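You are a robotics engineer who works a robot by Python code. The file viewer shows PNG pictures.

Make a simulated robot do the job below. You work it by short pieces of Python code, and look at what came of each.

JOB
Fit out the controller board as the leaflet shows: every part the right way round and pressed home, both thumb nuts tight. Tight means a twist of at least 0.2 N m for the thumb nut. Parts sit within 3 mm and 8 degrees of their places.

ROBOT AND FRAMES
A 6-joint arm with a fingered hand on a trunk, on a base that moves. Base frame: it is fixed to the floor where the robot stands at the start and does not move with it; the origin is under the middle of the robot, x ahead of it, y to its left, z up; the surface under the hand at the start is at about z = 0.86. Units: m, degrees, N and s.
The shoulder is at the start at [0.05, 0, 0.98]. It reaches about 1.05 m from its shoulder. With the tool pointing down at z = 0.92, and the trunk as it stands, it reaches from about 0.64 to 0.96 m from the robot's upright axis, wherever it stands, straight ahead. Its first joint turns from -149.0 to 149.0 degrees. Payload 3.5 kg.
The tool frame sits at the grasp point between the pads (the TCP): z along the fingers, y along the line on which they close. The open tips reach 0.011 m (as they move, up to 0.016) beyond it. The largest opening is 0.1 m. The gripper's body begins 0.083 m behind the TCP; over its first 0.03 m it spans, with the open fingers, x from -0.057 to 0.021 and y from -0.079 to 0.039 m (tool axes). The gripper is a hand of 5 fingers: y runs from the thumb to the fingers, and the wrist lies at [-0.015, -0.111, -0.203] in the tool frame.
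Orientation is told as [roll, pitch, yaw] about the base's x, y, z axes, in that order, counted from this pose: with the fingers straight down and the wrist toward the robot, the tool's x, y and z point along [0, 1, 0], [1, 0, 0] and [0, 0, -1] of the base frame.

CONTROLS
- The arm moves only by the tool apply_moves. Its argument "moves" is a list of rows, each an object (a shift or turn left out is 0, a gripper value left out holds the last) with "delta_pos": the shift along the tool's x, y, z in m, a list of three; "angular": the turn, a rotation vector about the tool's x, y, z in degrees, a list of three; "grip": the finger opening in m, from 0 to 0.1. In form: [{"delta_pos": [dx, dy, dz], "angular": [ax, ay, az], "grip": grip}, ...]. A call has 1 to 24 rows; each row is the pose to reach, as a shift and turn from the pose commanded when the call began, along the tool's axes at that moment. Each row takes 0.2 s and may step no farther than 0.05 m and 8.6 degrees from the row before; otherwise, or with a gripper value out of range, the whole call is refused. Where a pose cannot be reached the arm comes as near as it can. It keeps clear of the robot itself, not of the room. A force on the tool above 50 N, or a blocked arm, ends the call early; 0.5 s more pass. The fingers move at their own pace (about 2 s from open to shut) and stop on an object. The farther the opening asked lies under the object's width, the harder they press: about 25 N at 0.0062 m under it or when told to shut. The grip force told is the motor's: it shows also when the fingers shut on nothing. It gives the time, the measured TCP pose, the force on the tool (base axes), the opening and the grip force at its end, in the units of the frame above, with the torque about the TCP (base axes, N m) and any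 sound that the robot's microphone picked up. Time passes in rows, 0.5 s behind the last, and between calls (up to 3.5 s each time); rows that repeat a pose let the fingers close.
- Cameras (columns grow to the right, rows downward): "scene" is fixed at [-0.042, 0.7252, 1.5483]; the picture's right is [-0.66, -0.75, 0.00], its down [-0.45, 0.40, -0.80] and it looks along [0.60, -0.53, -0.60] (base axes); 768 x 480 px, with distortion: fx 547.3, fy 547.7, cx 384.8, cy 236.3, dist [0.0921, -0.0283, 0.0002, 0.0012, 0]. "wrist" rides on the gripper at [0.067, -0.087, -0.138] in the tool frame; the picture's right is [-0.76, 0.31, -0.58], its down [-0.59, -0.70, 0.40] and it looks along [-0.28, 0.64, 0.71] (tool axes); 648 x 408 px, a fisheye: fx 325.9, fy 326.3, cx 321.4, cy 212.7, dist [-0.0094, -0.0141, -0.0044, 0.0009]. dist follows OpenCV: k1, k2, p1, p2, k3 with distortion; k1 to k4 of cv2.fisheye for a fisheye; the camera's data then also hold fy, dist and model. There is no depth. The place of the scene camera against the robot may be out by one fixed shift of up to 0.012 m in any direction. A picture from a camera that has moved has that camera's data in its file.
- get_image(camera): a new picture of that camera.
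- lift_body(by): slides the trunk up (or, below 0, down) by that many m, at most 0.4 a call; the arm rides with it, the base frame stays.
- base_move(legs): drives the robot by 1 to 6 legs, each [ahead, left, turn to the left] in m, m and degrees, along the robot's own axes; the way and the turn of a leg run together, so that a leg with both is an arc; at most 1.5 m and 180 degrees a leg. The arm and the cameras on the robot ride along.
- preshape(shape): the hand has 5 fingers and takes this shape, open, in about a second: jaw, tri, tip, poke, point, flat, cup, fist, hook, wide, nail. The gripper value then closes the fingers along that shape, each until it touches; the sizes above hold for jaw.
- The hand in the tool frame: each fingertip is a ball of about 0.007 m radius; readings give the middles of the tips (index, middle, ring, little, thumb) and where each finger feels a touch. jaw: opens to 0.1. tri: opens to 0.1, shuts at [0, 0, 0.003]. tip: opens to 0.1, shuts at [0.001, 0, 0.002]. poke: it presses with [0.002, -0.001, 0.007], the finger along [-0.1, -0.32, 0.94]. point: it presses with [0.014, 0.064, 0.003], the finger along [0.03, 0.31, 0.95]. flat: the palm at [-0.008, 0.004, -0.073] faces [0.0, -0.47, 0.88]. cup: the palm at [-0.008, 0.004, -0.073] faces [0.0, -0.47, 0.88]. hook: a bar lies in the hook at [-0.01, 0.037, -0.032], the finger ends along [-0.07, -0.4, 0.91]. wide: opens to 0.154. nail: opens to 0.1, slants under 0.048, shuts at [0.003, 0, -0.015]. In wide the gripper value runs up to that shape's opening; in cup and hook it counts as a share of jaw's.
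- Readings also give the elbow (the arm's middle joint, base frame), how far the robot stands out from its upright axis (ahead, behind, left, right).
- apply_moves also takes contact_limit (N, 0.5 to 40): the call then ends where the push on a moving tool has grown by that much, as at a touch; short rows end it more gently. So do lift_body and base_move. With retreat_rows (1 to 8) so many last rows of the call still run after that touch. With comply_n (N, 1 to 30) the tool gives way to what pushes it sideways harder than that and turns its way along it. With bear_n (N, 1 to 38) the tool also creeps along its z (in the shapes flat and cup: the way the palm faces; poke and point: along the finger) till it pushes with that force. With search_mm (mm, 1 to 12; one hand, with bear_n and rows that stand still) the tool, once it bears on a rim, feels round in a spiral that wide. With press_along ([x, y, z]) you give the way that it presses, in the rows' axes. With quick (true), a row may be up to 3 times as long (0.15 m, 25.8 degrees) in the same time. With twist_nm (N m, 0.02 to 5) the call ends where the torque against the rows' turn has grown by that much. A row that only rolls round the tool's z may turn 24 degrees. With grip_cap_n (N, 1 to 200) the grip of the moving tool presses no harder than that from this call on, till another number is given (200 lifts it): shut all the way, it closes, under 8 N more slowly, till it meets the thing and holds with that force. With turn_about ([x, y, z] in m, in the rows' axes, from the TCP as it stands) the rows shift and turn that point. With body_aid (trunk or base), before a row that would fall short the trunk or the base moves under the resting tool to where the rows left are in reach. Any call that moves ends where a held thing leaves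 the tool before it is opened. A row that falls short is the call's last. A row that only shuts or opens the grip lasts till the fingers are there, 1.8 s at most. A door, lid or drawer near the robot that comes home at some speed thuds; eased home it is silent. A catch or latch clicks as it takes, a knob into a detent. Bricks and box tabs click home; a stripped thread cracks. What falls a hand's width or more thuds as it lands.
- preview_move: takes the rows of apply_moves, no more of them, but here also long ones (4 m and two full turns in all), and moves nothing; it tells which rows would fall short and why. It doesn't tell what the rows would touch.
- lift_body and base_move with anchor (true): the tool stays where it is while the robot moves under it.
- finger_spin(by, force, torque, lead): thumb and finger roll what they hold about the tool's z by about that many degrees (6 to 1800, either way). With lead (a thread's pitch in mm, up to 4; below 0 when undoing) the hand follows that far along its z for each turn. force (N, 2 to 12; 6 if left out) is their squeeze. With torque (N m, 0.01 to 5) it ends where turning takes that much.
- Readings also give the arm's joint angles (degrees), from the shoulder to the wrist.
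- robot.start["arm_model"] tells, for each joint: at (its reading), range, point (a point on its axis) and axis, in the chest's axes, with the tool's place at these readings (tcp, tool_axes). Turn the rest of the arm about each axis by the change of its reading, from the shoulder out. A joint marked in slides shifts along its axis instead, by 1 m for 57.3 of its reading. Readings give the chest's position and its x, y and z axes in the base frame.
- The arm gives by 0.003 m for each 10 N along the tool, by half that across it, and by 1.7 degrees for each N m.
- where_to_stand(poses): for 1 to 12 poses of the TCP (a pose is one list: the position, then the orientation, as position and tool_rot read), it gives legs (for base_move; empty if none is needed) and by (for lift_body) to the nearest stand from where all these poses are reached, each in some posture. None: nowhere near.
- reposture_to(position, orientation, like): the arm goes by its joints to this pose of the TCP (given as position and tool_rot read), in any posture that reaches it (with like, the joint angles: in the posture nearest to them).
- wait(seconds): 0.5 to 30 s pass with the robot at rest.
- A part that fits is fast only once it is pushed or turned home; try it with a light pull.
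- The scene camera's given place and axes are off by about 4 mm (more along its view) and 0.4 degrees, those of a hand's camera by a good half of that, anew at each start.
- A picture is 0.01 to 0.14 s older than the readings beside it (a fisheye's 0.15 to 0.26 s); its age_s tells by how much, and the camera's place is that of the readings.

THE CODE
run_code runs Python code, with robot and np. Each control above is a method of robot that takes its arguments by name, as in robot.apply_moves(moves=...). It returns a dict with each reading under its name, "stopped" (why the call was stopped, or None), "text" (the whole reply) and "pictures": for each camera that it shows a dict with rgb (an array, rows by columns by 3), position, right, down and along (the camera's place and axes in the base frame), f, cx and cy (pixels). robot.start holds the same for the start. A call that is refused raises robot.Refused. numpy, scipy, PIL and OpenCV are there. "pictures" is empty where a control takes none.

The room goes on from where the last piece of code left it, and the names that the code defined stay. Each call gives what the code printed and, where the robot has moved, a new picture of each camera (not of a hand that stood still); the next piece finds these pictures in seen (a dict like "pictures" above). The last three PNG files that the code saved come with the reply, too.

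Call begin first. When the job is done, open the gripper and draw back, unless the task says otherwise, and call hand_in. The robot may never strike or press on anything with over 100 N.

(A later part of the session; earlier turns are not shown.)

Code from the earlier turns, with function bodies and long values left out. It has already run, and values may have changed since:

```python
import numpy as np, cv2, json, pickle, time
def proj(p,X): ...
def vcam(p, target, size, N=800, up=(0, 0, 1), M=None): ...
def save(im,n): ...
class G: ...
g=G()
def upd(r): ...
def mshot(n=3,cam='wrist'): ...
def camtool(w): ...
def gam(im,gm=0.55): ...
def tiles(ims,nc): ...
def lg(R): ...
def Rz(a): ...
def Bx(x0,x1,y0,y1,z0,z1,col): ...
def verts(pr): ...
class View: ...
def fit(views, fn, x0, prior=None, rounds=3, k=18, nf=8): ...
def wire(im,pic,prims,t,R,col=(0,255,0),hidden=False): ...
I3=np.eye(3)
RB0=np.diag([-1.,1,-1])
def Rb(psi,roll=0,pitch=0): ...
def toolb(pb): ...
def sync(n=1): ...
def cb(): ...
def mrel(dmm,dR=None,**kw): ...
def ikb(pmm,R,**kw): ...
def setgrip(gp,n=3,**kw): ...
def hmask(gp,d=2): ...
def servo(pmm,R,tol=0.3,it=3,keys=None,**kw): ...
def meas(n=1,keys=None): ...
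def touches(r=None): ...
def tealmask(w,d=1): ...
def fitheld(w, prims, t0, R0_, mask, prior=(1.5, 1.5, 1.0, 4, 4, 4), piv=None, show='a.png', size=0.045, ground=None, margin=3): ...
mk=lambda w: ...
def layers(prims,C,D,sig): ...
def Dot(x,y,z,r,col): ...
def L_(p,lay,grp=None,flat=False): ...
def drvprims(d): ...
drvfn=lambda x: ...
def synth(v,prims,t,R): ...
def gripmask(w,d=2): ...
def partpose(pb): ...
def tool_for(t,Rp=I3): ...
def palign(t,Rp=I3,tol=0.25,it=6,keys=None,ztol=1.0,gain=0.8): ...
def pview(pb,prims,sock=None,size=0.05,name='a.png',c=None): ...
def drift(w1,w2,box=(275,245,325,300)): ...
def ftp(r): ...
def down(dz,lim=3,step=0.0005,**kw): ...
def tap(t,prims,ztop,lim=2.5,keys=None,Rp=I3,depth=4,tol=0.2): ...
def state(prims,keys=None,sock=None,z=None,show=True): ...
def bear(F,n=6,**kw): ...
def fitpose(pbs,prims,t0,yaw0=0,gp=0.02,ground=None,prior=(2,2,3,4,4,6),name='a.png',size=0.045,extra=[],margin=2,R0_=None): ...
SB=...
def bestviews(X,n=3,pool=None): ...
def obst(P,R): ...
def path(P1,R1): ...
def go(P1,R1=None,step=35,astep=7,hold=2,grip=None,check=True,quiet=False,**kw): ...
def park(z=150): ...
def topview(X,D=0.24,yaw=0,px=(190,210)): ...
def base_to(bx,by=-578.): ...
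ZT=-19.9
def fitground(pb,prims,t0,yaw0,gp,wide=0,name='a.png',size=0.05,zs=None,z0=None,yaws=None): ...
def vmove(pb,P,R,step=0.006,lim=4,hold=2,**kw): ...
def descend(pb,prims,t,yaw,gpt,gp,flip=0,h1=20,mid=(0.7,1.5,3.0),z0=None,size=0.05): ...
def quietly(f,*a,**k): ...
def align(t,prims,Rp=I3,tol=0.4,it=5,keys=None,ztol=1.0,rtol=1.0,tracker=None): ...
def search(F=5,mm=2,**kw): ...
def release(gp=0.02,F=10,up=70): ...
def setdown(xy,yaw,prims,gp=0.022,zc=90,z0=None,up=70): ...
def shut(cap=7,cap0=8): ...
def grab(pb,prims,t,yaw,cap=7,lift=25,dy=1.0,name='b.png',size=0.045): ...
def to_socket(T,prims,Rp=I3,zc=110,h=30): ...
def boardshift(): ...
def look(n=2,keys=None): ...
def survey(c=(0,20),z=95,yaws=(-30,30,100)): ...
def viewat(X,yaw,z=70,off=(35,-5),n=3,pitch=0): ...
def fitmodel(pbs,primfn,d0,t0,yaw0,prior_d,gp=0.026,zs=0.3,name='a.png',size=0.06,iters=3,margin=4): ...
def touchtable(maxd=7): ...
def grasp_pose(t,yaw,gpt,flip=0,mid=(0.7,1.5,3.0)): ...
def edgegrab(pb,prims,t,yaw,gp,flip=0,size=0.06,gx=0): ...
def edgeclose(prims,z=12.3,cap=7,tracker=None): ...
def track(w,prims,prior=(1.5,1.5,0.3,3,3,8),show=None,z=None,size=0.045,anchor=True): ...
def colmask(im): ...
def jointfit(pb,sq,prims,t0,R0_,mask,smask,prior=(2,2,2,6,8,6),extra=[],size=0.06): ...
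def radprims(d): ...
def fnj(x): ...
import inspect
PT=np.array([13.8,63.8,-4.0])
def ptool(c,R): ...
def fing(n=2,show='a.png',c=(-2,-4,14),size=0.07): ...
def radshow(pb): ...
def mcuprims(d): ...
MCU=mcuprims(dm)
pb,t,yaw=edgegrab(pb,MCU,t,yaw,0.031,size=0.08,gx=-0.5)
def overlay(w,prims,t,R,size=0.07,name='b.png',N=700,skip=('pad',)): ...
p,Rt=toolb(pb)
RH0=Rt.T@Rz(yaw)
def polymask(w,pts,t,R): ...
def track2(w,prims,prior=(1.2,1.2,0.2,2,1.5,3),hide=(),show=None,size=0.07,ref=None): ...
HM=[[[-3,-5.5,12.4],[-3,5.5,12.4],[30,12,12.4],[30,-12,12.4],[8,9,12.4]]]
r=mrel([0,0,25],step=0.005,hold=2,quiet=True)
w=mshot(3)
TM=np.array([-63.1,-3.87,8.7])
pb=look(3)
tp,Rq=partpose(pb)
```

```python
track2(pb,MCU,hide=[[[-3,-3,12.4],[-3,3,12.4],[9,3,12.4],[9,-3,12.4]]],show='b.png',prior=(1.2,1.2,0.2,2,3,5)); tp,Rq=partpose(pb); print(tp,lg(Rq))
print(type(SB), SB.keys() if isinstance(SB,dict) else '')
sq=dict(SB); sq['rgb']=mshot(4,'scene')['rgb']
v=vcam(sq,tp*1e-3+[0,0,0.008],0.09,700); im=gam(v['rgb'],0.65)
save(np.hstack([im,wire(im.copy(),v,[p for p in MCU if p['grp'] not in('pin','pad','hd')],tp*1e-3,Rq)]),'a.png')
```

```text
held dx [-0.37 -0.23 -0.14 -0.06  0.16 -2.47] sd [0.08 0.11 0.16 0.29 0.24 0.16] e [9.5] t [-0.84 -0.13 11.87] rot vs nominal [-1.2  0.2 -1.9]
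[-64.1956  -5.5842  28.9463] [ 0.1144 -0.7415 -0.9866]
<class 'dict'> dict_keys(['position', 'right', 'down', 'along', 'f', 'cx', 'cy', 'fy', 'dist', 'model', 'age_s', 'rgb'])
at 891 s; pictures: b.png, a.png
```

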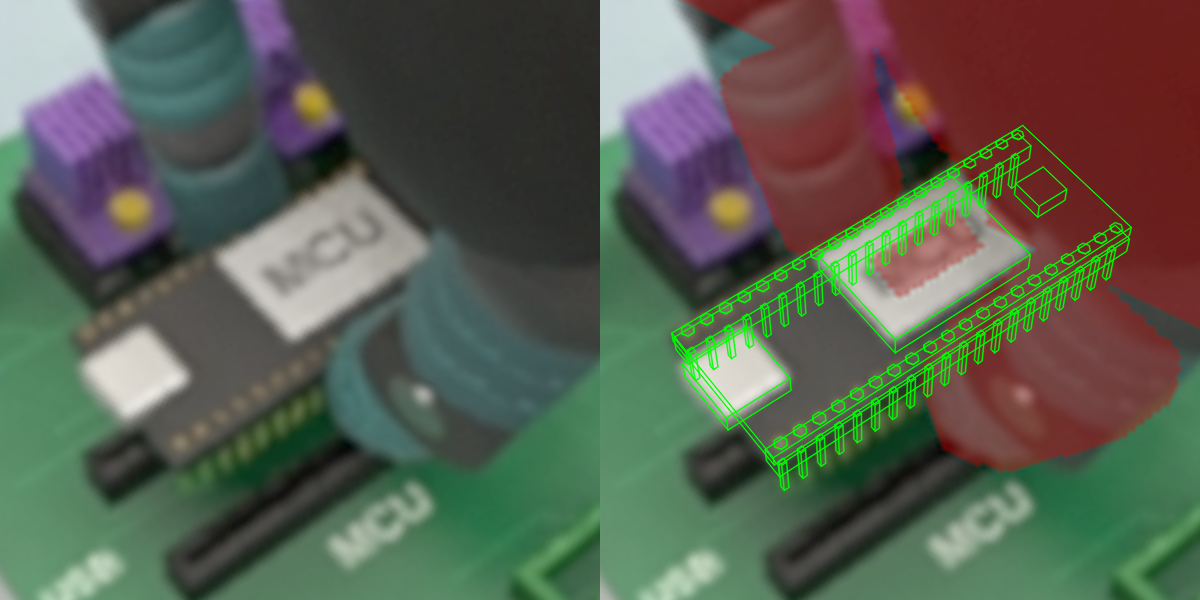

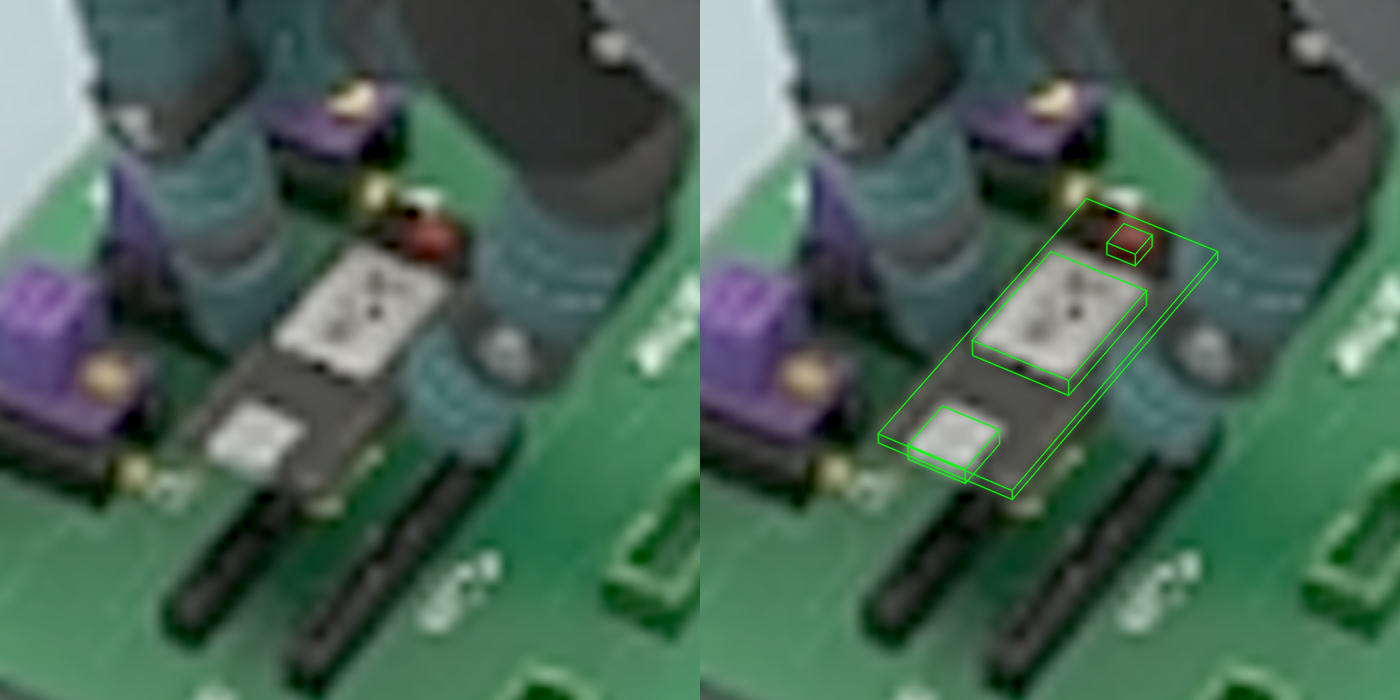

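```python
HM=[[[-4,-3.3,12.4],[-4,3.3,12.4],[10,3.3,12.4],[10,-3.3,12.4]]]
g.ref=(np.array([-0.85,0.05,12.0]),g.RH.copy())
trk=lambda pb:track2(pb,MCU,hide=HM,prior=(1.0,1.0,0.15,1.5,1.0,3))
P,R=tool_for([-63.1,-3.87,13.5],I3); r=vmove(pb,P,R,step=0.004); print(r['stopped'])
pb=align([-63.05,-3.87,10.6],MCU,tol=0.3,it=7,rtol=0.5,tracker=trk)
pview(pb,MCU,None,size=0.07)
print(ftp(g.r))
```

```text
None
 part err [-0.03  0.19 -3.08] [0.4 0.2 0. ] | in hand [-0.9 -0.1 12. ] [-1.   0.1 -1.9]
 part err [ 0.43  0.04 -0.02] [0.2 0.3 0.5] | in hand [-0.9  0.  12. ] [-1.1  0.  -1.4]
 part err [ 0.75 -0.42 -0.04] [0.1 0.1 1.7] | in hand [-0.5  0.5 11.9] [-1.2  0.3 -0.1]
 part err [ 0.19 -0.43  0.57] [-0.2 -0.1  0. ] | in hand [-0.5  0.5 12. ] [-1.1  0.4 -0.2]
 part err [-0.67  0.09  0.44] [-0.4 -0.3 -1.7] | in hand [-0.8  0.3 12. ] [-1.3  0.6 -1.9]
 part err [ 0.28  0.3  -0.08] [0.3 0.1 0.3] | in hand [-0.8  0.3 12. ] [-1.1  0.4 -1.4]
t=897.4 idx [ 1.  15.3  2.9] th [ -0.5 -15.5   2.9] gf 6.5 touch [[1.1, 11.1, 3.2], [-0.1, -9.4, 2.8]] F [0.0, 0.2, 0.2]
at 897 s; pictures: scene, wrist, a.png
```

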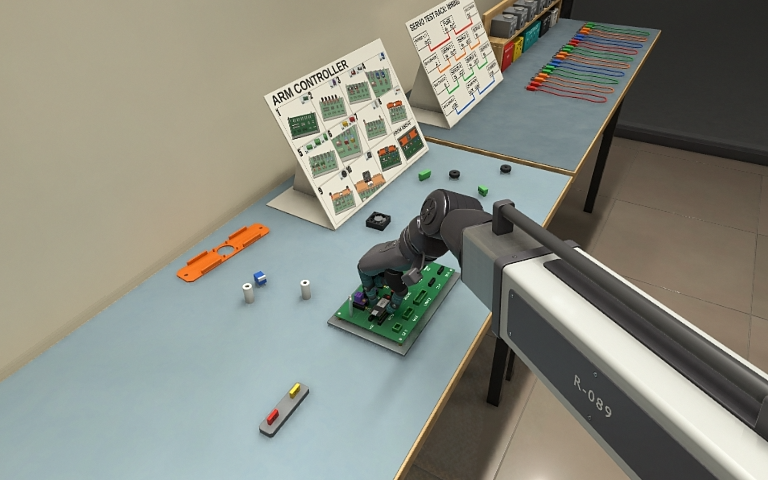

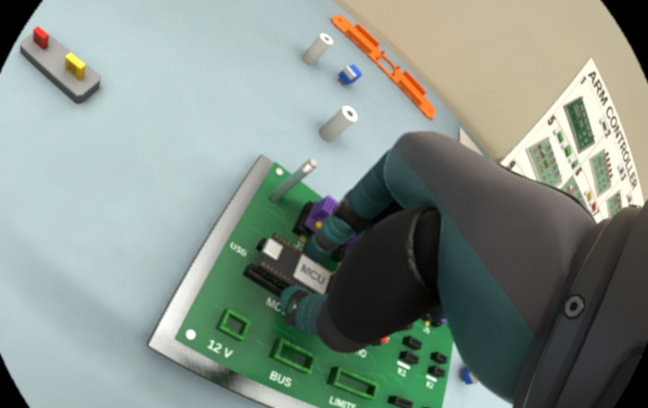

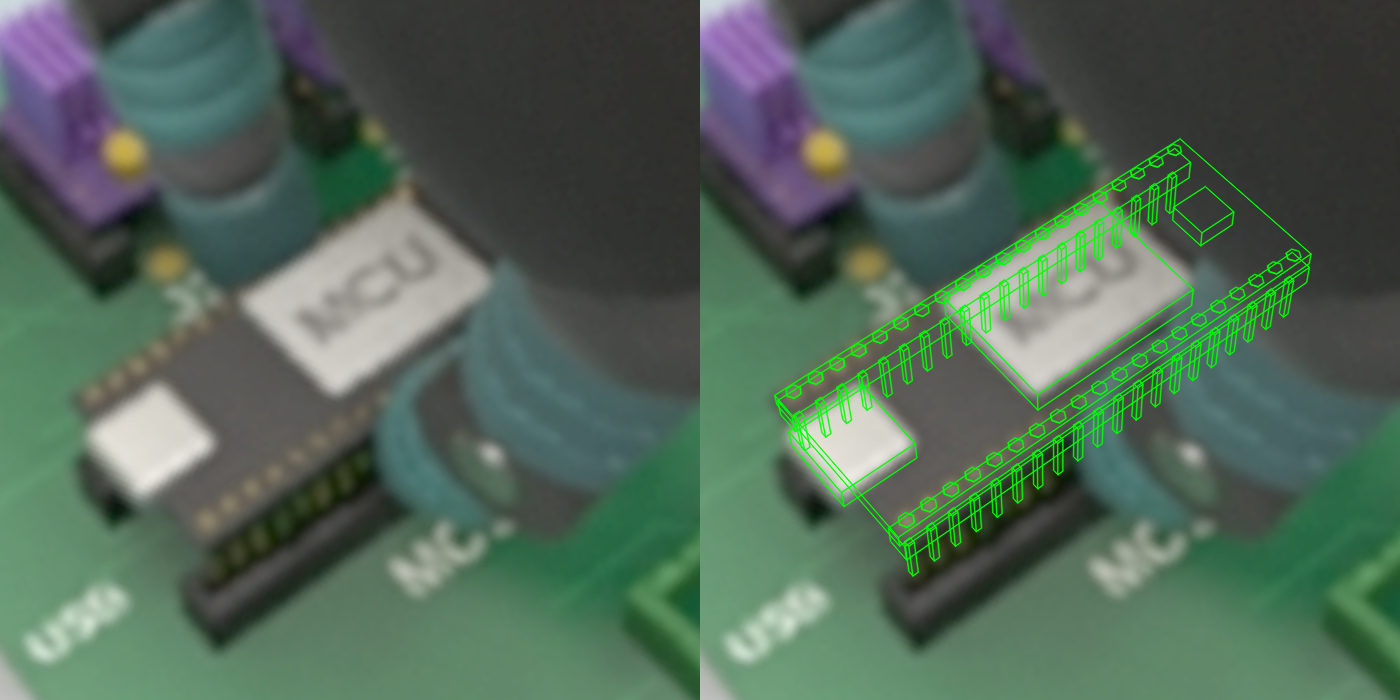

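```python
r=down(3.2,lim=2,step=0.0004); r=upd(robot.wait(seconds=0.5))
pb=look(3); print('rigid',partpose(pb)[0].round(2)); track2(pb,MCU,hide=HM,prior=(1.0,0.3,1.5,1.5,1.5,3),ref=(g.tH.copy(),g.RH.copy())); tp,Rq=partpose(pb); print(tp.round(2),lg(Rq).round(1),ftp(g.r))
pview(pb,MCU,None,size=0.07)
```

```text
t=899.3 idx [ 1.  15.3  2.9] th [ -0.5 -15.5   2.9] gf 7.0 touch [[1.3, 11.1, 3.0], [0.4, -10.0, 3.0]] F [0.4, 0.6, 0.3] Fb [-0.4  0.6  0.3] []
rigid [-63.52  -3.92   7.81]
held dx [ 0.53  0.21 -0.96 -2.08 -2.28  0.28] sd [0.1  0.15 0.24 0.31 0.27 0.17] e [8.6] t [-0.62  0.79 10.99] rot vs nominal [-3.2 -2.  -1.2]
[-63.69  -3.37   8.81] [ 1.8 -2.4 -0.5] t=899.8 idx [ 1.  15.3  2.9] th [ -0.5 -15.5   2.9] gf 6.7 touch [[0.9, 10.9, 2.4], [0.2, -10.9, 2.8]] F [0.0, -0.6, 1.2]
at 900 s; pictures: scene, wrist, a.png
```

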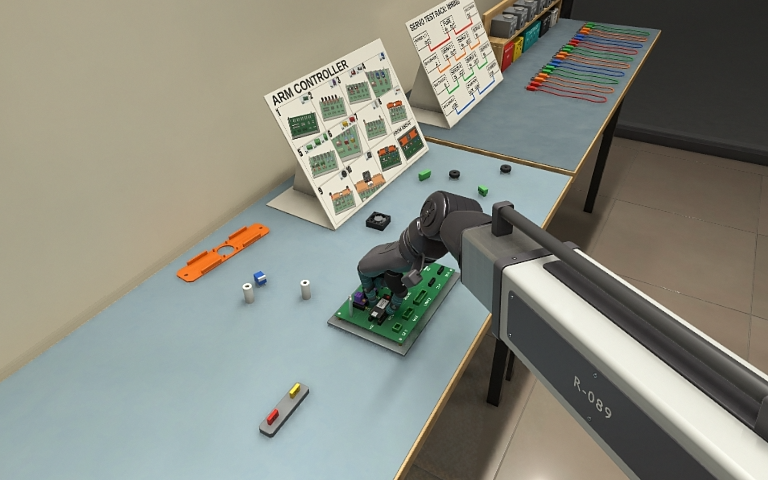

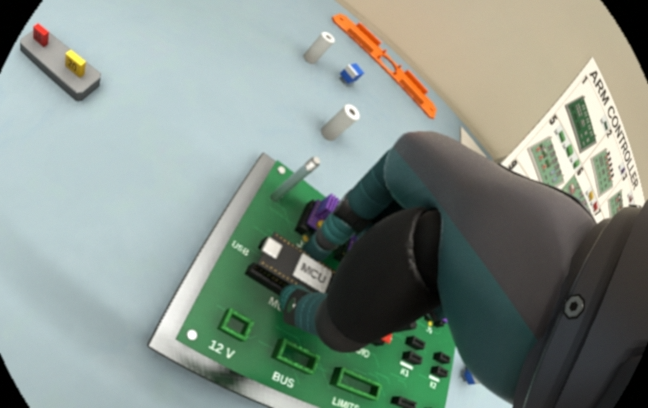

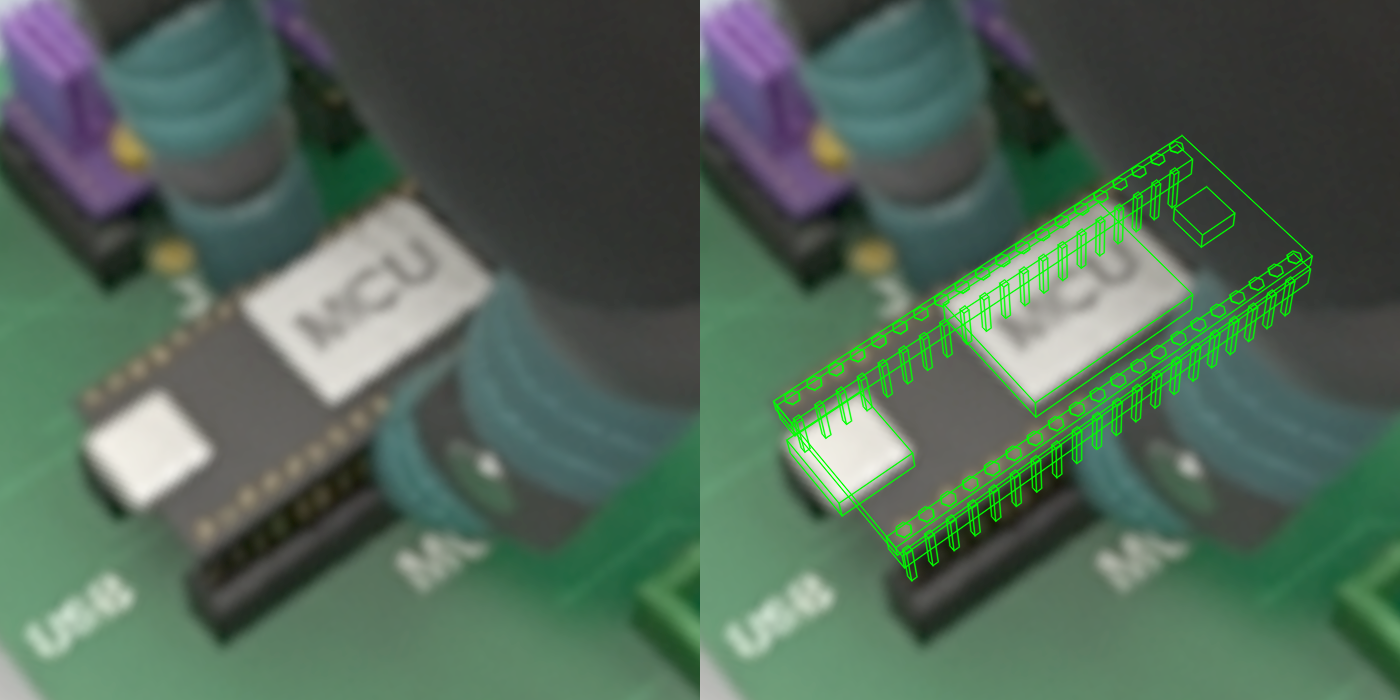

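```python
def softopen(gp,up=35):
    for cap in (4,2,1): r=setgrip(0.0,3,grip_cap_n=cap)
    r=setgrip(gp,4); print(ftp(r))
    r=mrel([0,0,up],step=0.004,contact_limit=3,quiet=True,grip_cap_n=7); print(r['stopped']); assert not r['stopped']
mrel([0.4,-0.3,0],hold=2,quiet=True)
softopen(0.029)
V=[look(3)]
P0,R0_=cb(); go([P0[0],P0[1],75],R0_,quiet=True,hold=0)
go([-20,20,75],Rb(0,pitch=1),quiet=True); V.append(look(3))
go([-45,-35,70],Rb(-65,pitch=1),quiet=True); V.append(look(3))
print([v['ok'] for v in V])
out=fitpose(V,MCU,[-63.1,-3.9,8.7],0,gp=0.029,prior=(3,3,3,6,6,6),size=0.075)
```

```text
t=905.9 idx [ 0.  21.7  4.3] th [ -0.6 -22.6   2.8] gf 0.1 touch None F [0.5, -0.4, -0.1]
None
[True, True, True]
pose [-62.91  -3.97   9.93] tilt [ 0.5 14. ] yaw 0.4 sd [0.03 0.06 0.06 0.28 0.09 0.06] [ 9.2 13.4 11. ]
at 912 s; pictures: scene, wrist, a.png
```

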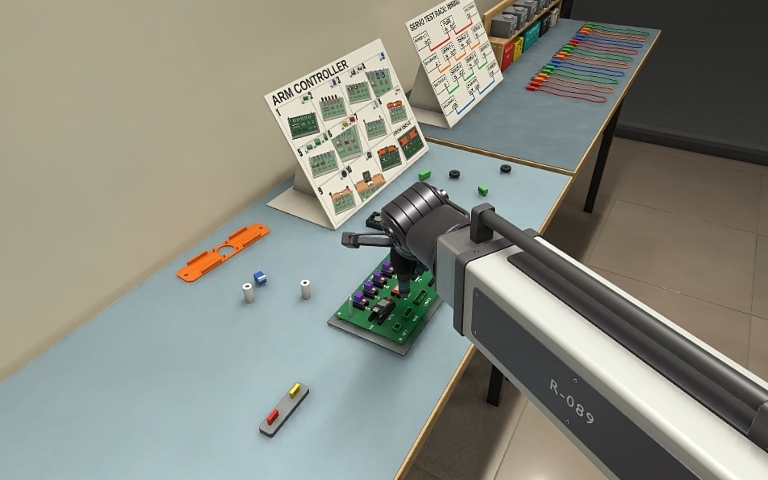

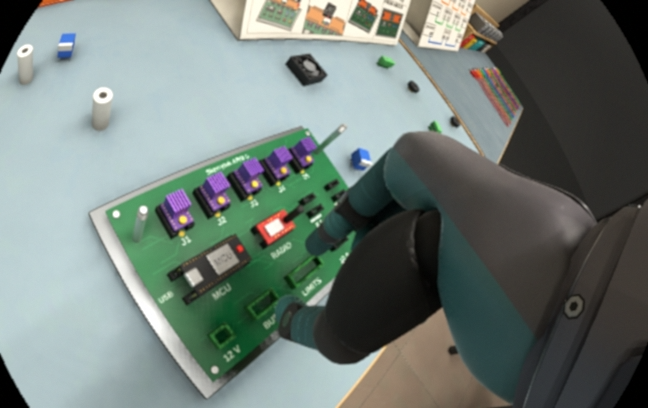

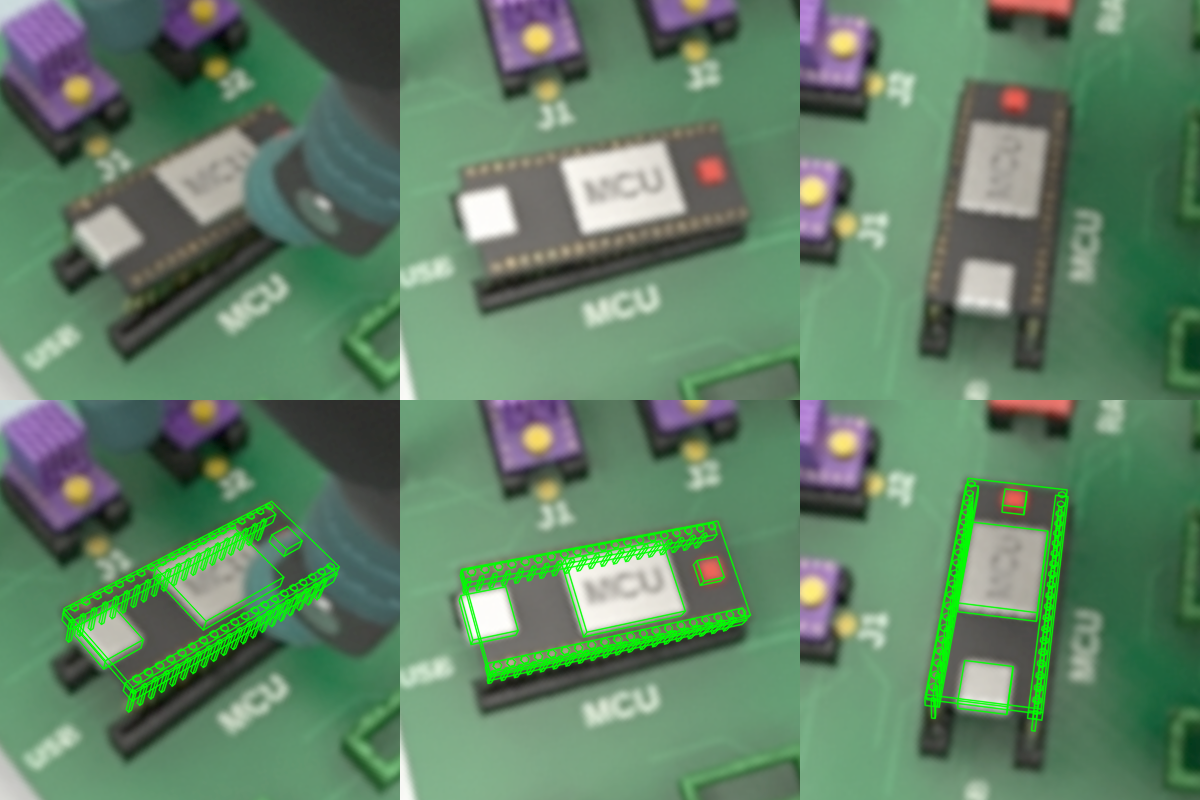

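```python
def finger_to(c,R,h=25,tol=0.5,zc=100):
    c=np.array(c,float); P=ptool(c,R)
    P0,R0_=cb()
    if g.r['shape']!='point':
        go([P0[0],P0[1],zc],R0_,quiet=True,hold=0,check=False); go([P[0],P[1],zc],R,quiet=True,hold=0); upd(robot.preshape(shape='point'))
    go(P+[0,0,h],R,step=15,quiet=True); pb=look(2); assert pb['ok']
    r=vmove(pb,P+[0,0,4],R,step=0.004,lim=2); assert not r['stopped']
    for i in range(4):
        pb=look(2); p,Rt=toolb(pb); cc=p*1e3+Rt@PT; d=c+[0,0,4]-cc
        if abs(d[:2]).max()<tol: break
        mrel(d*0.8,hold=3,quiet=True,contact_limit=2)
    print('ball',cc.round(2),pb['ok'],ftp(g.r)); return pb
def twoshow(pb,prims,t,zs=(8.7,2.4),size=0.08,grp=('pcb','can','hd','usb')):
    pr=[p for p in prims if grp is None or p.get('grp') in grp]
    v=vcam(pb,np.array([t[0],t[1],14])*1e-3,size,600); im=gam(v['rgb'],0.7)
    save(np.hstack([wire(im.copy(),v,pr,np.array([t[0],t[1],z])*1e-3,I3) for z in zs]),'a.png')
pb=finger_to([-59.5,-4.0,29.2],Rb(-90))
r=down(6,lim=1.5,step=0.0005); pb,cc=fing(show=None); twoshow(pb,MCU,TM)
```

```text
ball [-59.42  -4.03  34.04] True t=920.7 idx [14.2 63.  -4. ] th [ 17.9  29.4 -24.9] gf 0.0 touch None F [0.9, 0.2, -0.2]
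t=923.3 idx [14.2 63.  -4. ] th [ 17.9  29.4 -24.9] gf 0.0 touch [[13.9, 60.4, 2.4], None] F [0.6, 0.0, 0.9] Fb [0.2 0.6 0.9] []
ball [-59.15  -3.67  28.34] True t=923.3 idx [14.2 63.  -4. ] th [ 17.9  29.4 -24.9] gf 0.0 touch [[13.9, 60.4, 2.4], None] F [0.6, 0.0, 0.9]
at 923 s; pictures: scene, wrist, a.png
```

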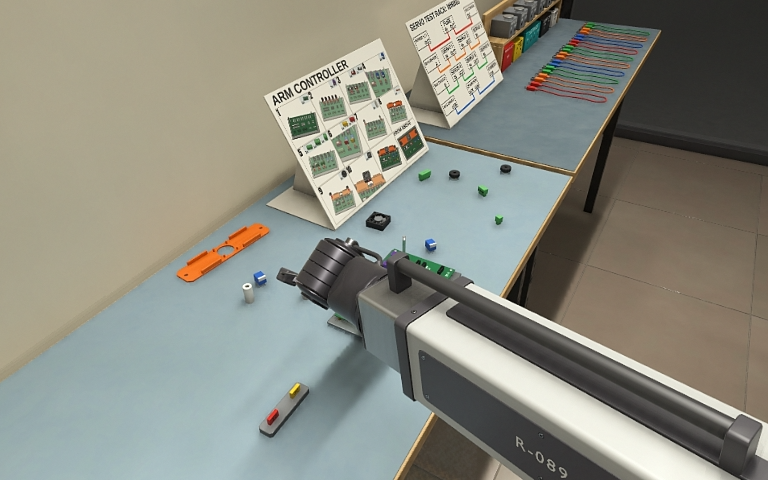

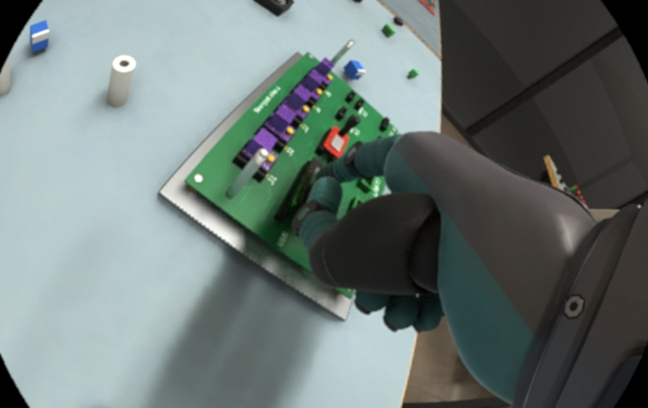

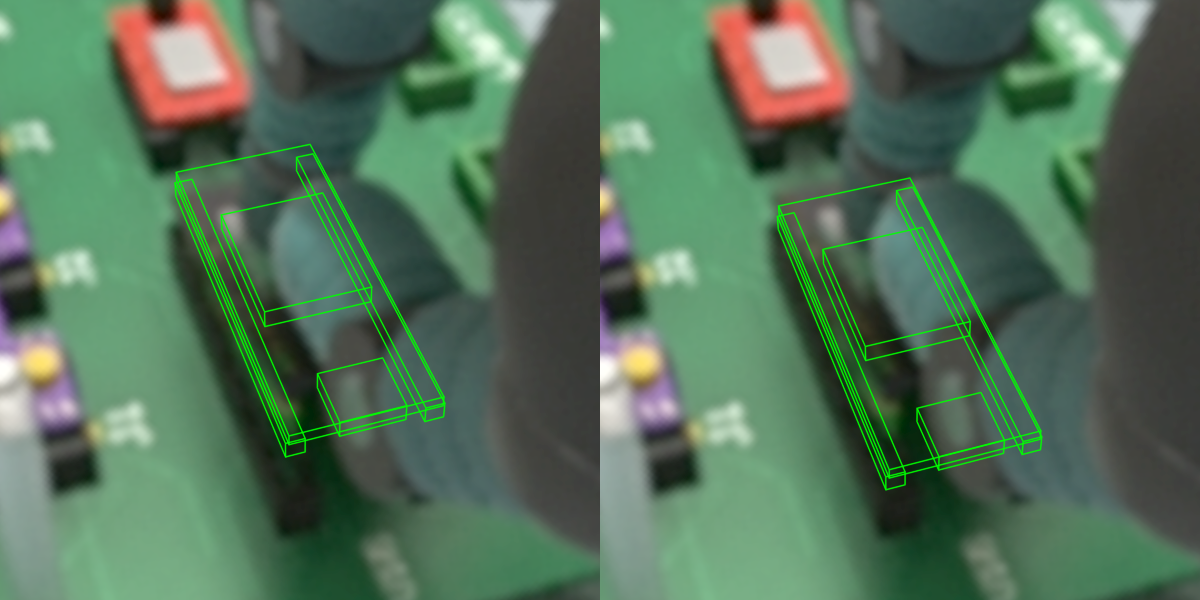

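```python
r=mrel([-3.0,-0.3,-2.2],hold=2,quiet=True,step=0.0005); print(ftp(r))
r=bear(8,10,press_along=[0,0,1]); pb,cc=fing(show=None); twoshow(pb,MCU,TM)
```

```text
t=925.4 idx [14.2 63.  -4. ] th [ 17.9  29.4 -24.9] gf 0.0 touch [[13.7, 62.5, 1.4], None] F [-0.2, 0.3, 2.6]
bear 8 t=927.7 idx [14.2 63.  -4. ] th [ 17.9  29.4 -24.9] gf 0.0 touch [[13.9, 63.7, -0.1], None] F [0.4, -0.8, 7.4] mean [0.59, -0.24, 5.5] | []
ball [-61.6   -4.48  24.5 ] True t=927.7 idx [14.2 63.  -4. ] th [ 17.9  29.4 -24.9] gf 0.0 touch [[13.9, 63.7, -0.1], None] F [0.4, -0.8, 7.4]
at 928 s; pictures: scene, wrist, a.png
```

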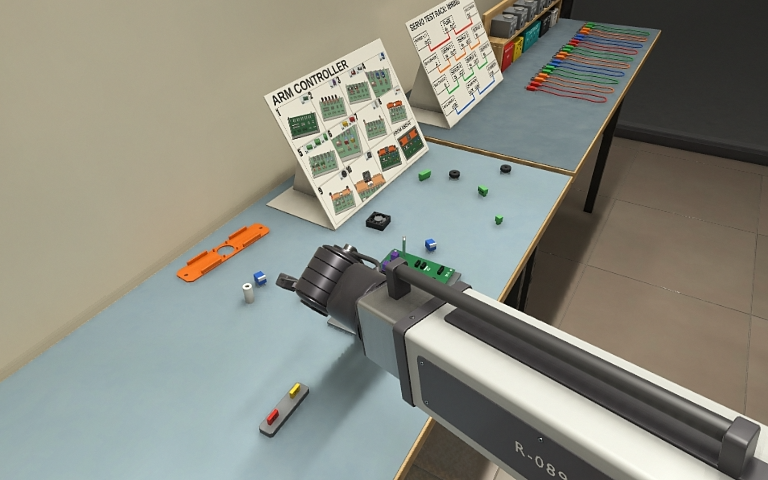

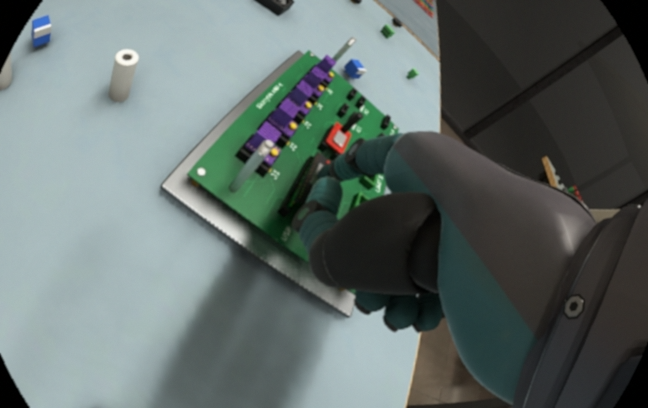

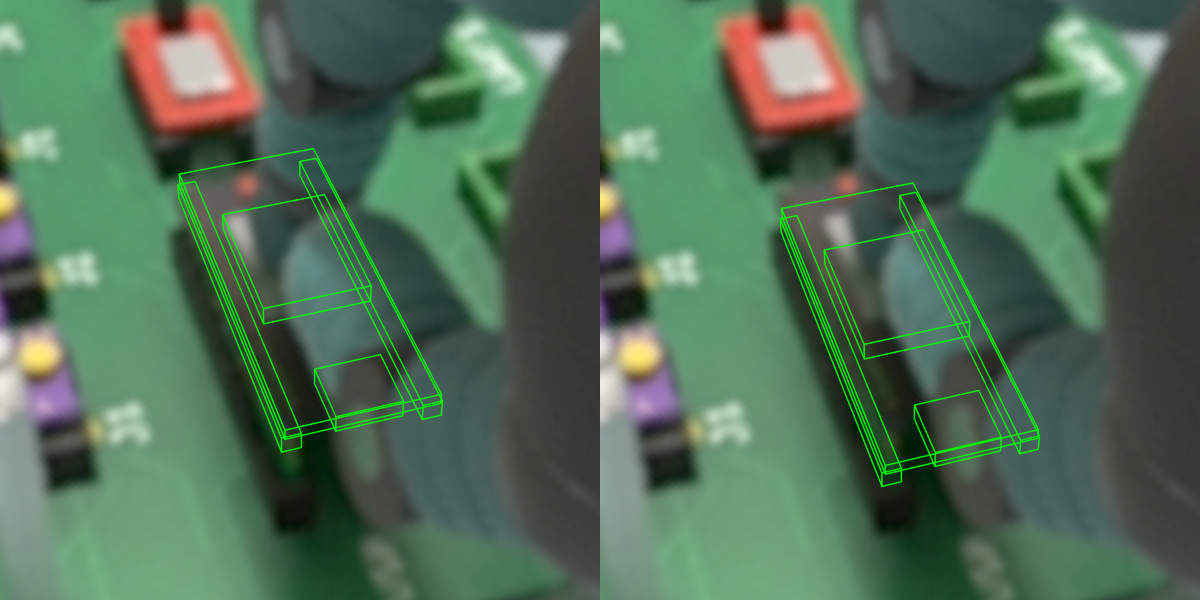

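```python
r=mrel([-1.0,0.5,0],hold=1,quiet=True,step=0.0005)
for F in (13,18,23):
    r=bear(F,9,press_along=[0,0,1]); pb,cc=fing(show=None)
    if 'snap' in r['text']: break
twoshow(pb,MCU,TM)
```

```text
bear 13 t=931.6 idx [14.2 64.1 -3.8] th [ 17.9  29.4 -24.9] gf 0.1 touch [[13.4, 62.9, 0.1], None] F [-0.4, -0.2, 12.9] mean [0.32, -0.75, 11.05] | []
ball [-62.49  -3.62  22.51] True t=931.6 idx [14.2 64.1 -3.8] th [ 17.9  29.4 -24.9] gf 0.1 touch [[13.4, 62.9, 0.1], None] F [-0.4, -0.2, 12.9]
bear 18 t=933.7 idx [14.2 64.1 -3.8] th [ 17.9  29.4 -24.9] gf 0.1 touch [[14.2, 63.3, -0.2], None] F [-1.4, -0.4, 18.5] mean [-0.32, -0.99, 15.94] | []
ball [-62.07  -3.77  21.39] True t=933.7 idx [14.2 64.1 -3.8] th [ 17.9  29.4 -24.9] gf 0.1 touch [[14.2, 63.3, -0.2], None] F [-1.4, -0.4, 18.5]
bear 23 t=936.0 idx [13.5 62.  -4. ] th [ 17.9  29.4 -24.9] gf 0.2 touch [[13.7, 62.0, -0.2], None] F [-1.2, -1.0, 16.3] mean [-0.9, -1.44, 21.6] | ['heard: snap']
ball [-61.93  -3.72  20.9 ] True t=936.0 idx [13.5 62.  -4. ] th [ 17.9  29.4 -24.9] gf 0.2 touch [[13.7, 62.0, -0.2], None] F [-1.2, -1.0, 16.3]
at 936 s; pictures: scene, wrist, a.png
```

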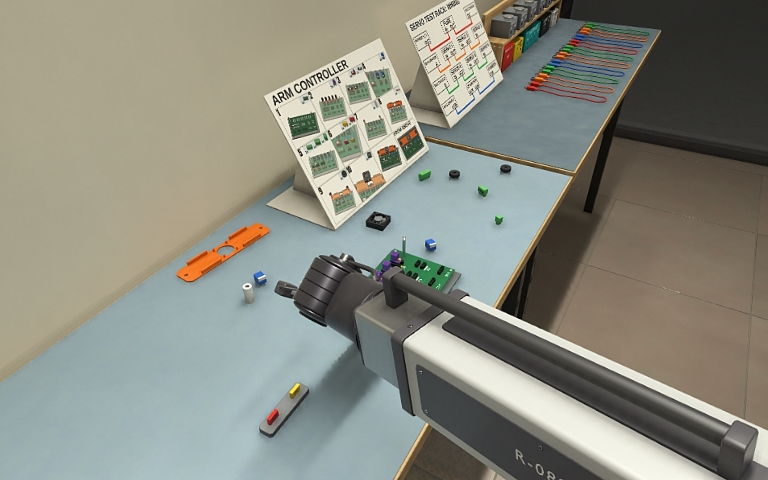

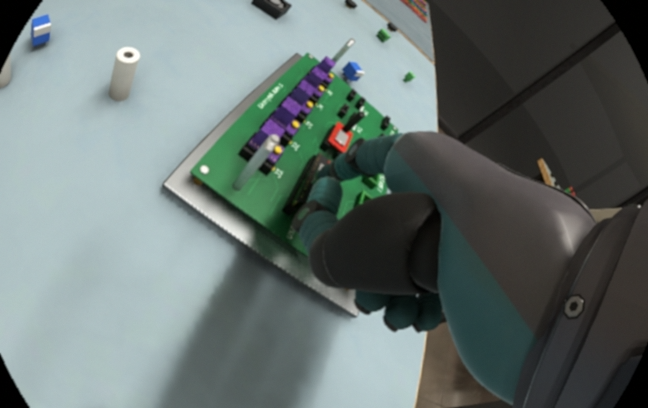

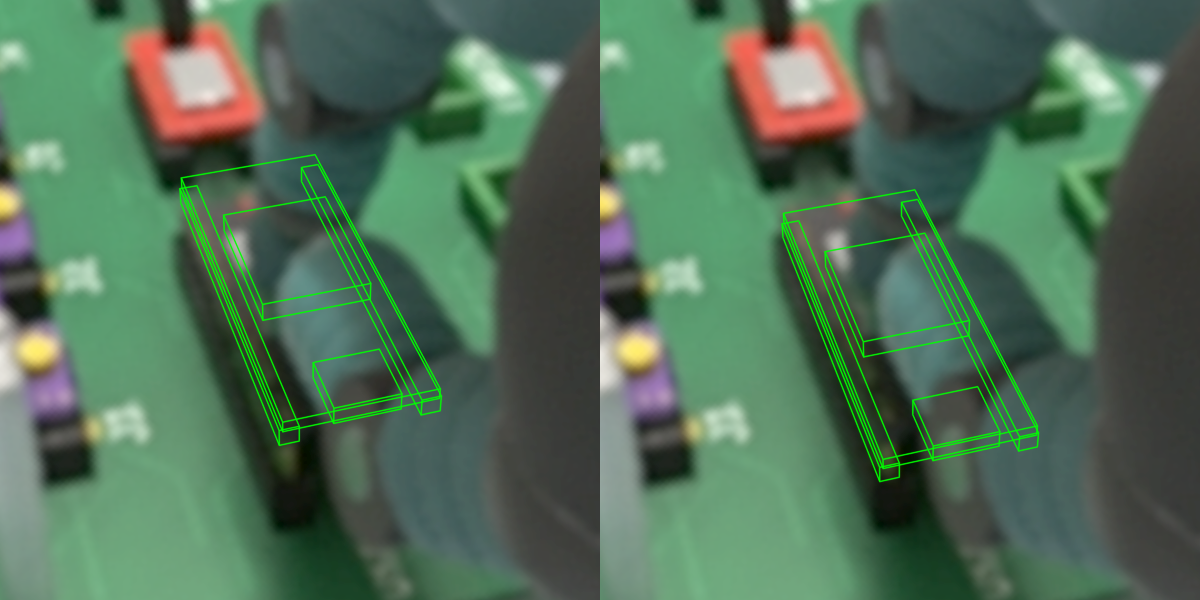

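```python
r=mrel([-1.0,0,0],hold=1,quiet=True,step=0.0005)
r=bear(20,8,press_along=[0,0,1]); pb,cc=fing(show=None)
def finger_off():
    r=mrel([0,0,10],hold=0,quiet=True,step=0.002); r=mrel([0,0,50],hold=1,quiet=True,step=0.01); sync(1)
    P0,R0_=cb(); go([P0[0],P0[1],100],R0_,quiet=True,check=False,hold=1)
    r=upd(robot.preshape(shape='tip')); r=setgrip(0.027,4,grip_cap_n=7); print(ftp(r))
finger_off()
V=[]
go([-45,-35,70],Rb(-65,pitch=1),quiet=True); V.append(look(3))
go([-20,20,75],Rb(0,pitch=1),quiet=True); V.append(look(3))
go([-40,35,70],Rb(15,pitch=1),quiet=True); V.append(look(3))
print([v['ok'] for v in V])
out=fitpose(V,MCU,[-63.1,-3.9,3.0],0,gp=0.027,prior=(3,3,3,6,6,6),size=0.075)
```

```text
bear 20 t=939.0 idx [13.8 62.9 -2.6] th [ 17.9  29.4 -24.9] gf 0.0 touch [[14.5, 62.8, 0.4], None] F [0.0, -2.5, 18.9] mean [-0.16, -2.0, 20.15] | []
ball [-63.41  -3.52  19.36] True t=939.0 idx [13.8 62.9 -2.6] th [ 17.9  29.4 -24.9] gf 0.0 touch [[14.5, 62.8, 0.4], None] F [0.0, -2.5, 18.9]
OFF/STOP  None [ 0.0002 -0.0013 -0.0084]
t=946.8 idx [ 0.2 20.9  4.9] th [  0.3 -21.    2.6] gf 0.1 touch None F [-0.2, 0.8, 0.1]
[True, True, True]
pose [-63.38  -4.23   3.22] tilt [-0.7  0.3] yaw -0.1 sd [0.03 0.05 0.05 0.24 0.14 0.04] [16.  12.5 12.2]
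at 952 s; pictures: scene, wrist, a.png
```

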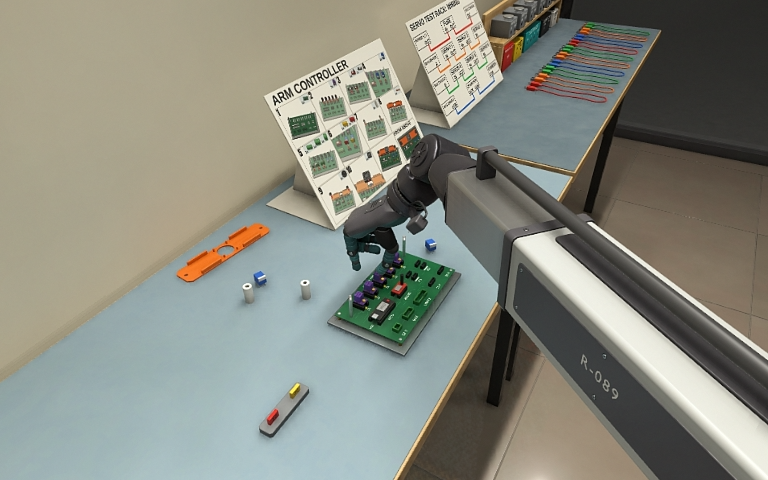

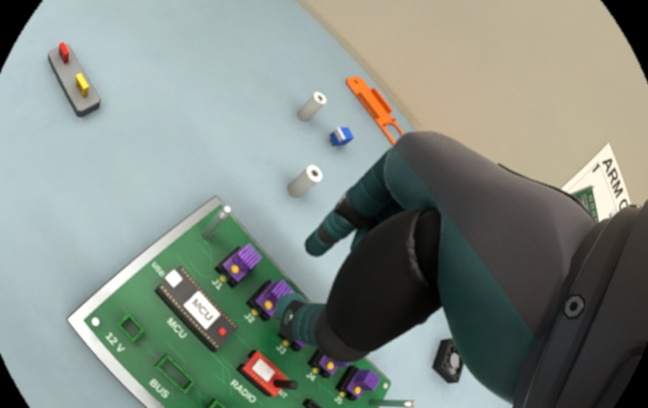

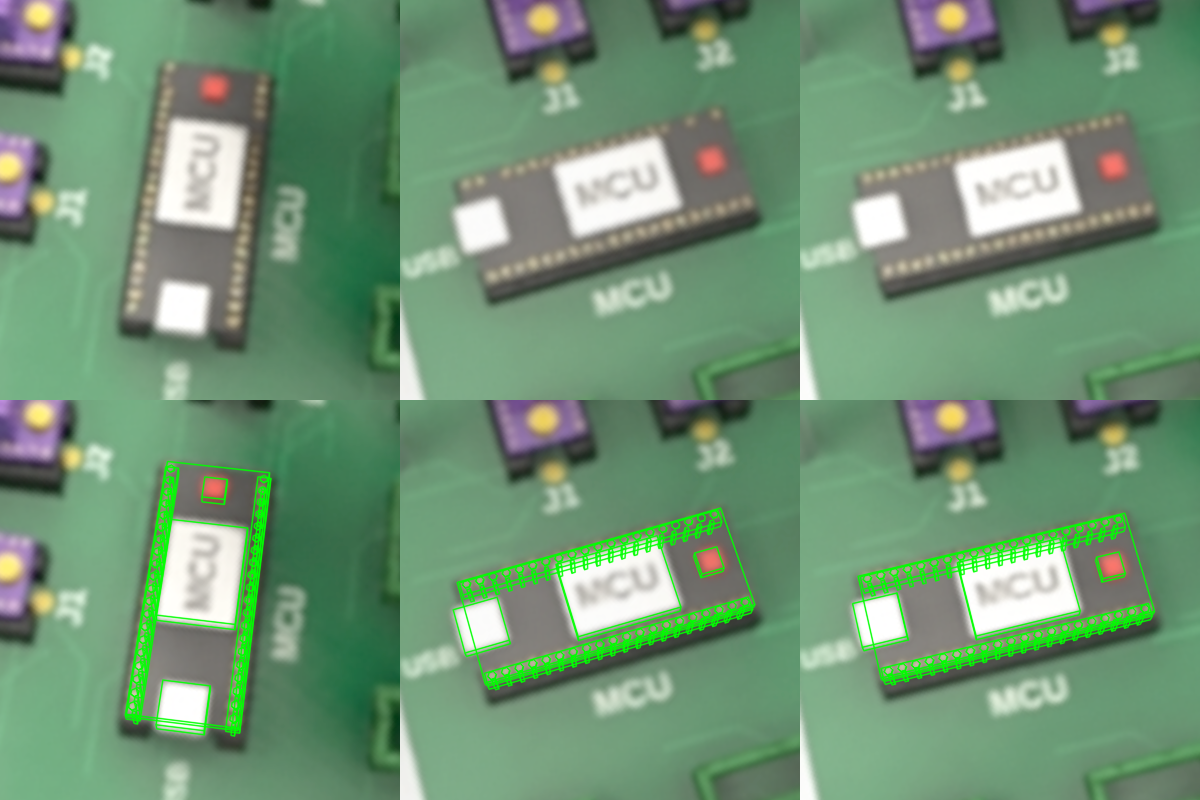

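```python
P0,R0_=cb(); go([P0[0],P0[1],100],R0_,quiet=True,hold=0,check=False)
go([-80,200,100],Rb(0),quiet=True,hold=0)
KV=[]
for y_,off in ((-85,(25,5)),(-35,(25,5)),(10,(25,10)),(50,(20,25))):
    try:
        KV.append(viewat([-89,244],y_,z=48,off=off)); print(KV[-1]['ok'])
    except RuntimeError as e: print(y_,e)
save(tiles([gam(vcam(v,np.array([-89,244,-10])*1e-3,0.055,600)['rgb'],0.7) for v in KV],2),'a.png')
```

```text
False
False
False
50 out of reach {'yaw': -31.7, 'el': -4.3, 'L': 0.839, 'bend': 81.6, 'ok': False}
at 962 s; pictures: scene, wrist, a.png
```

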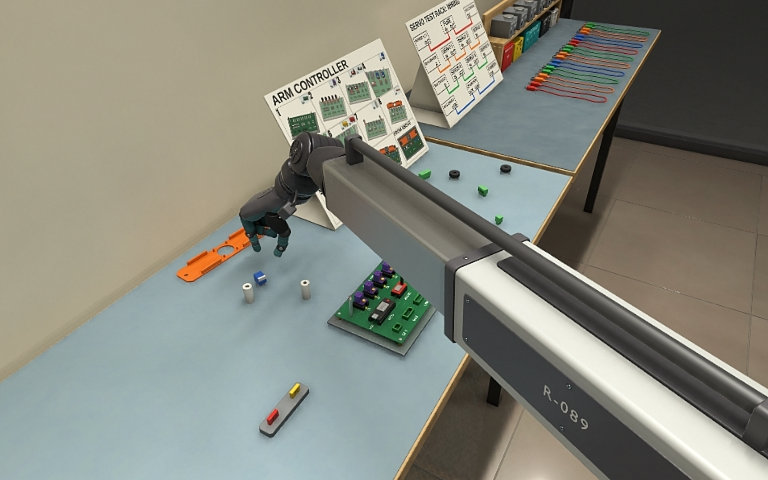

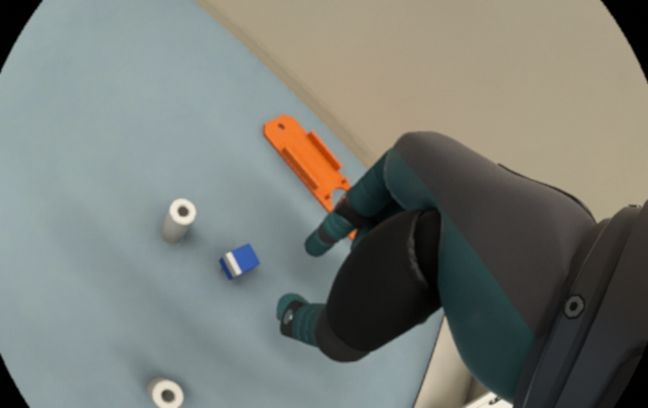

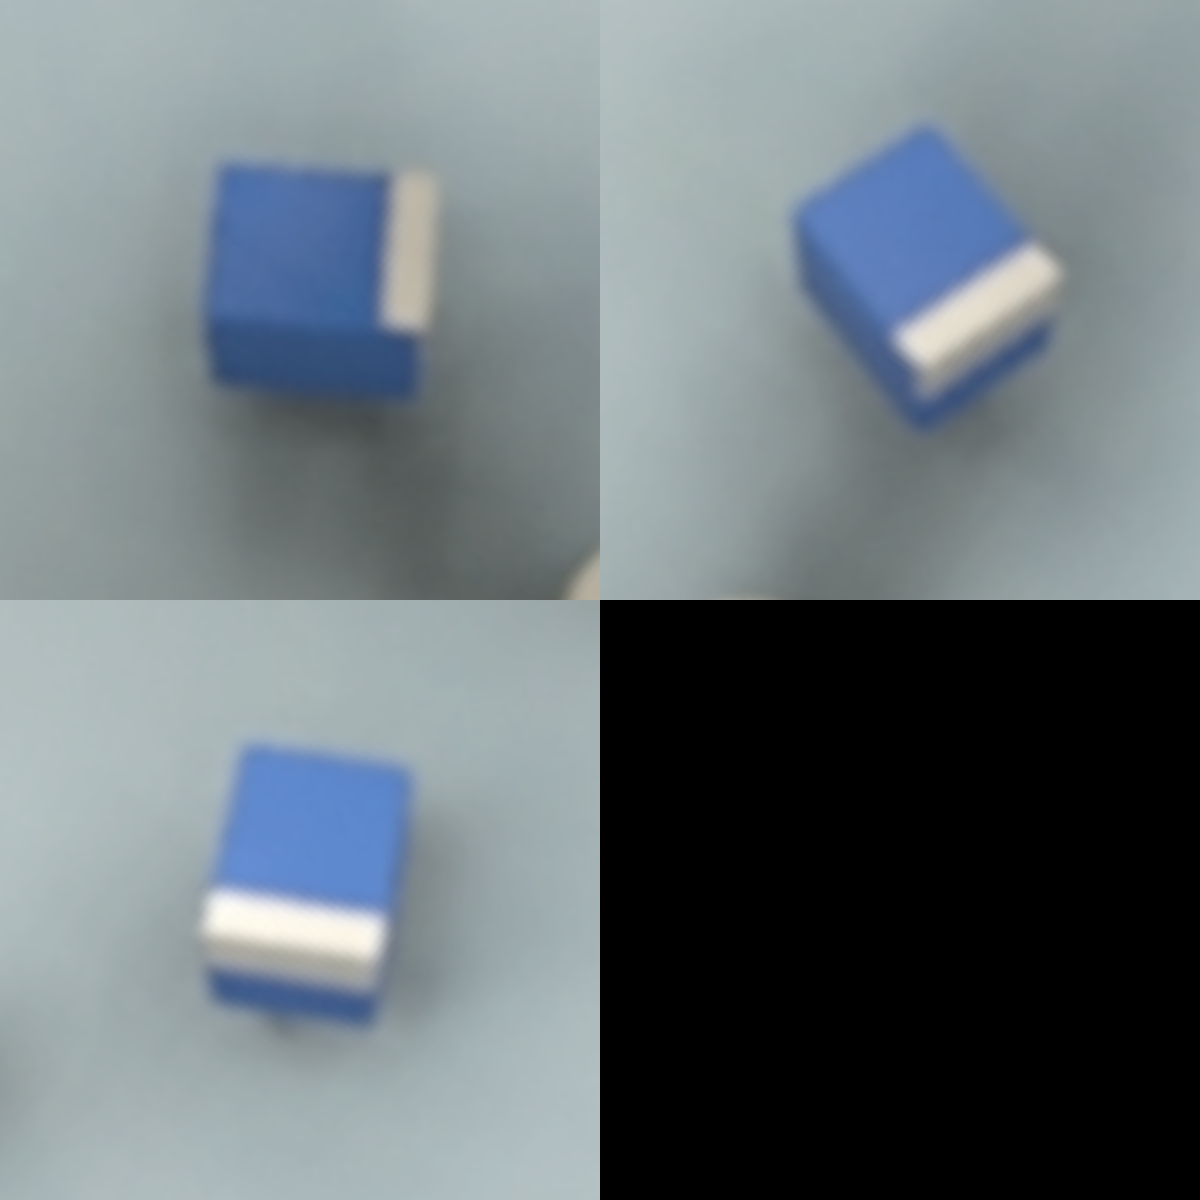

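```python
def relprims(d):
    W,L,z0,z1,sw,sh=d
    P=[L_(Bx(-W,W,-L,L,z0,z1,(60,100,190)),1,'body'),
       L_(Bx(-W+0.1,W-0.1,-L-0.15,-L+0.05,z1-sh,z1+0.1,(190,190,180)),2,'sf'),
       L_(Bx(-W+0.1,W-0.1,-L-0.15,-L+sw,z1,z1+0.2,(235,232,215)),3,'st')]
    return P
xk=fitmodel(KV,relprims,[7.7,9.5,4.5,20,4,7],[-89,244,ZT],-15,[1.5,1.5,2,2,1,2],gp=0.027,size=0.05,iters=4)
```

```text
pose [-88.51 243.91 -20.12 -20.82] dims [ 7.77  9.65  6.01 20.26  3.9   6.69] sd [0.03 0.03 0.37 0.29 0.06 0.18] [5.3 5.  5. ]
at 962 s; pictures: a.png
```

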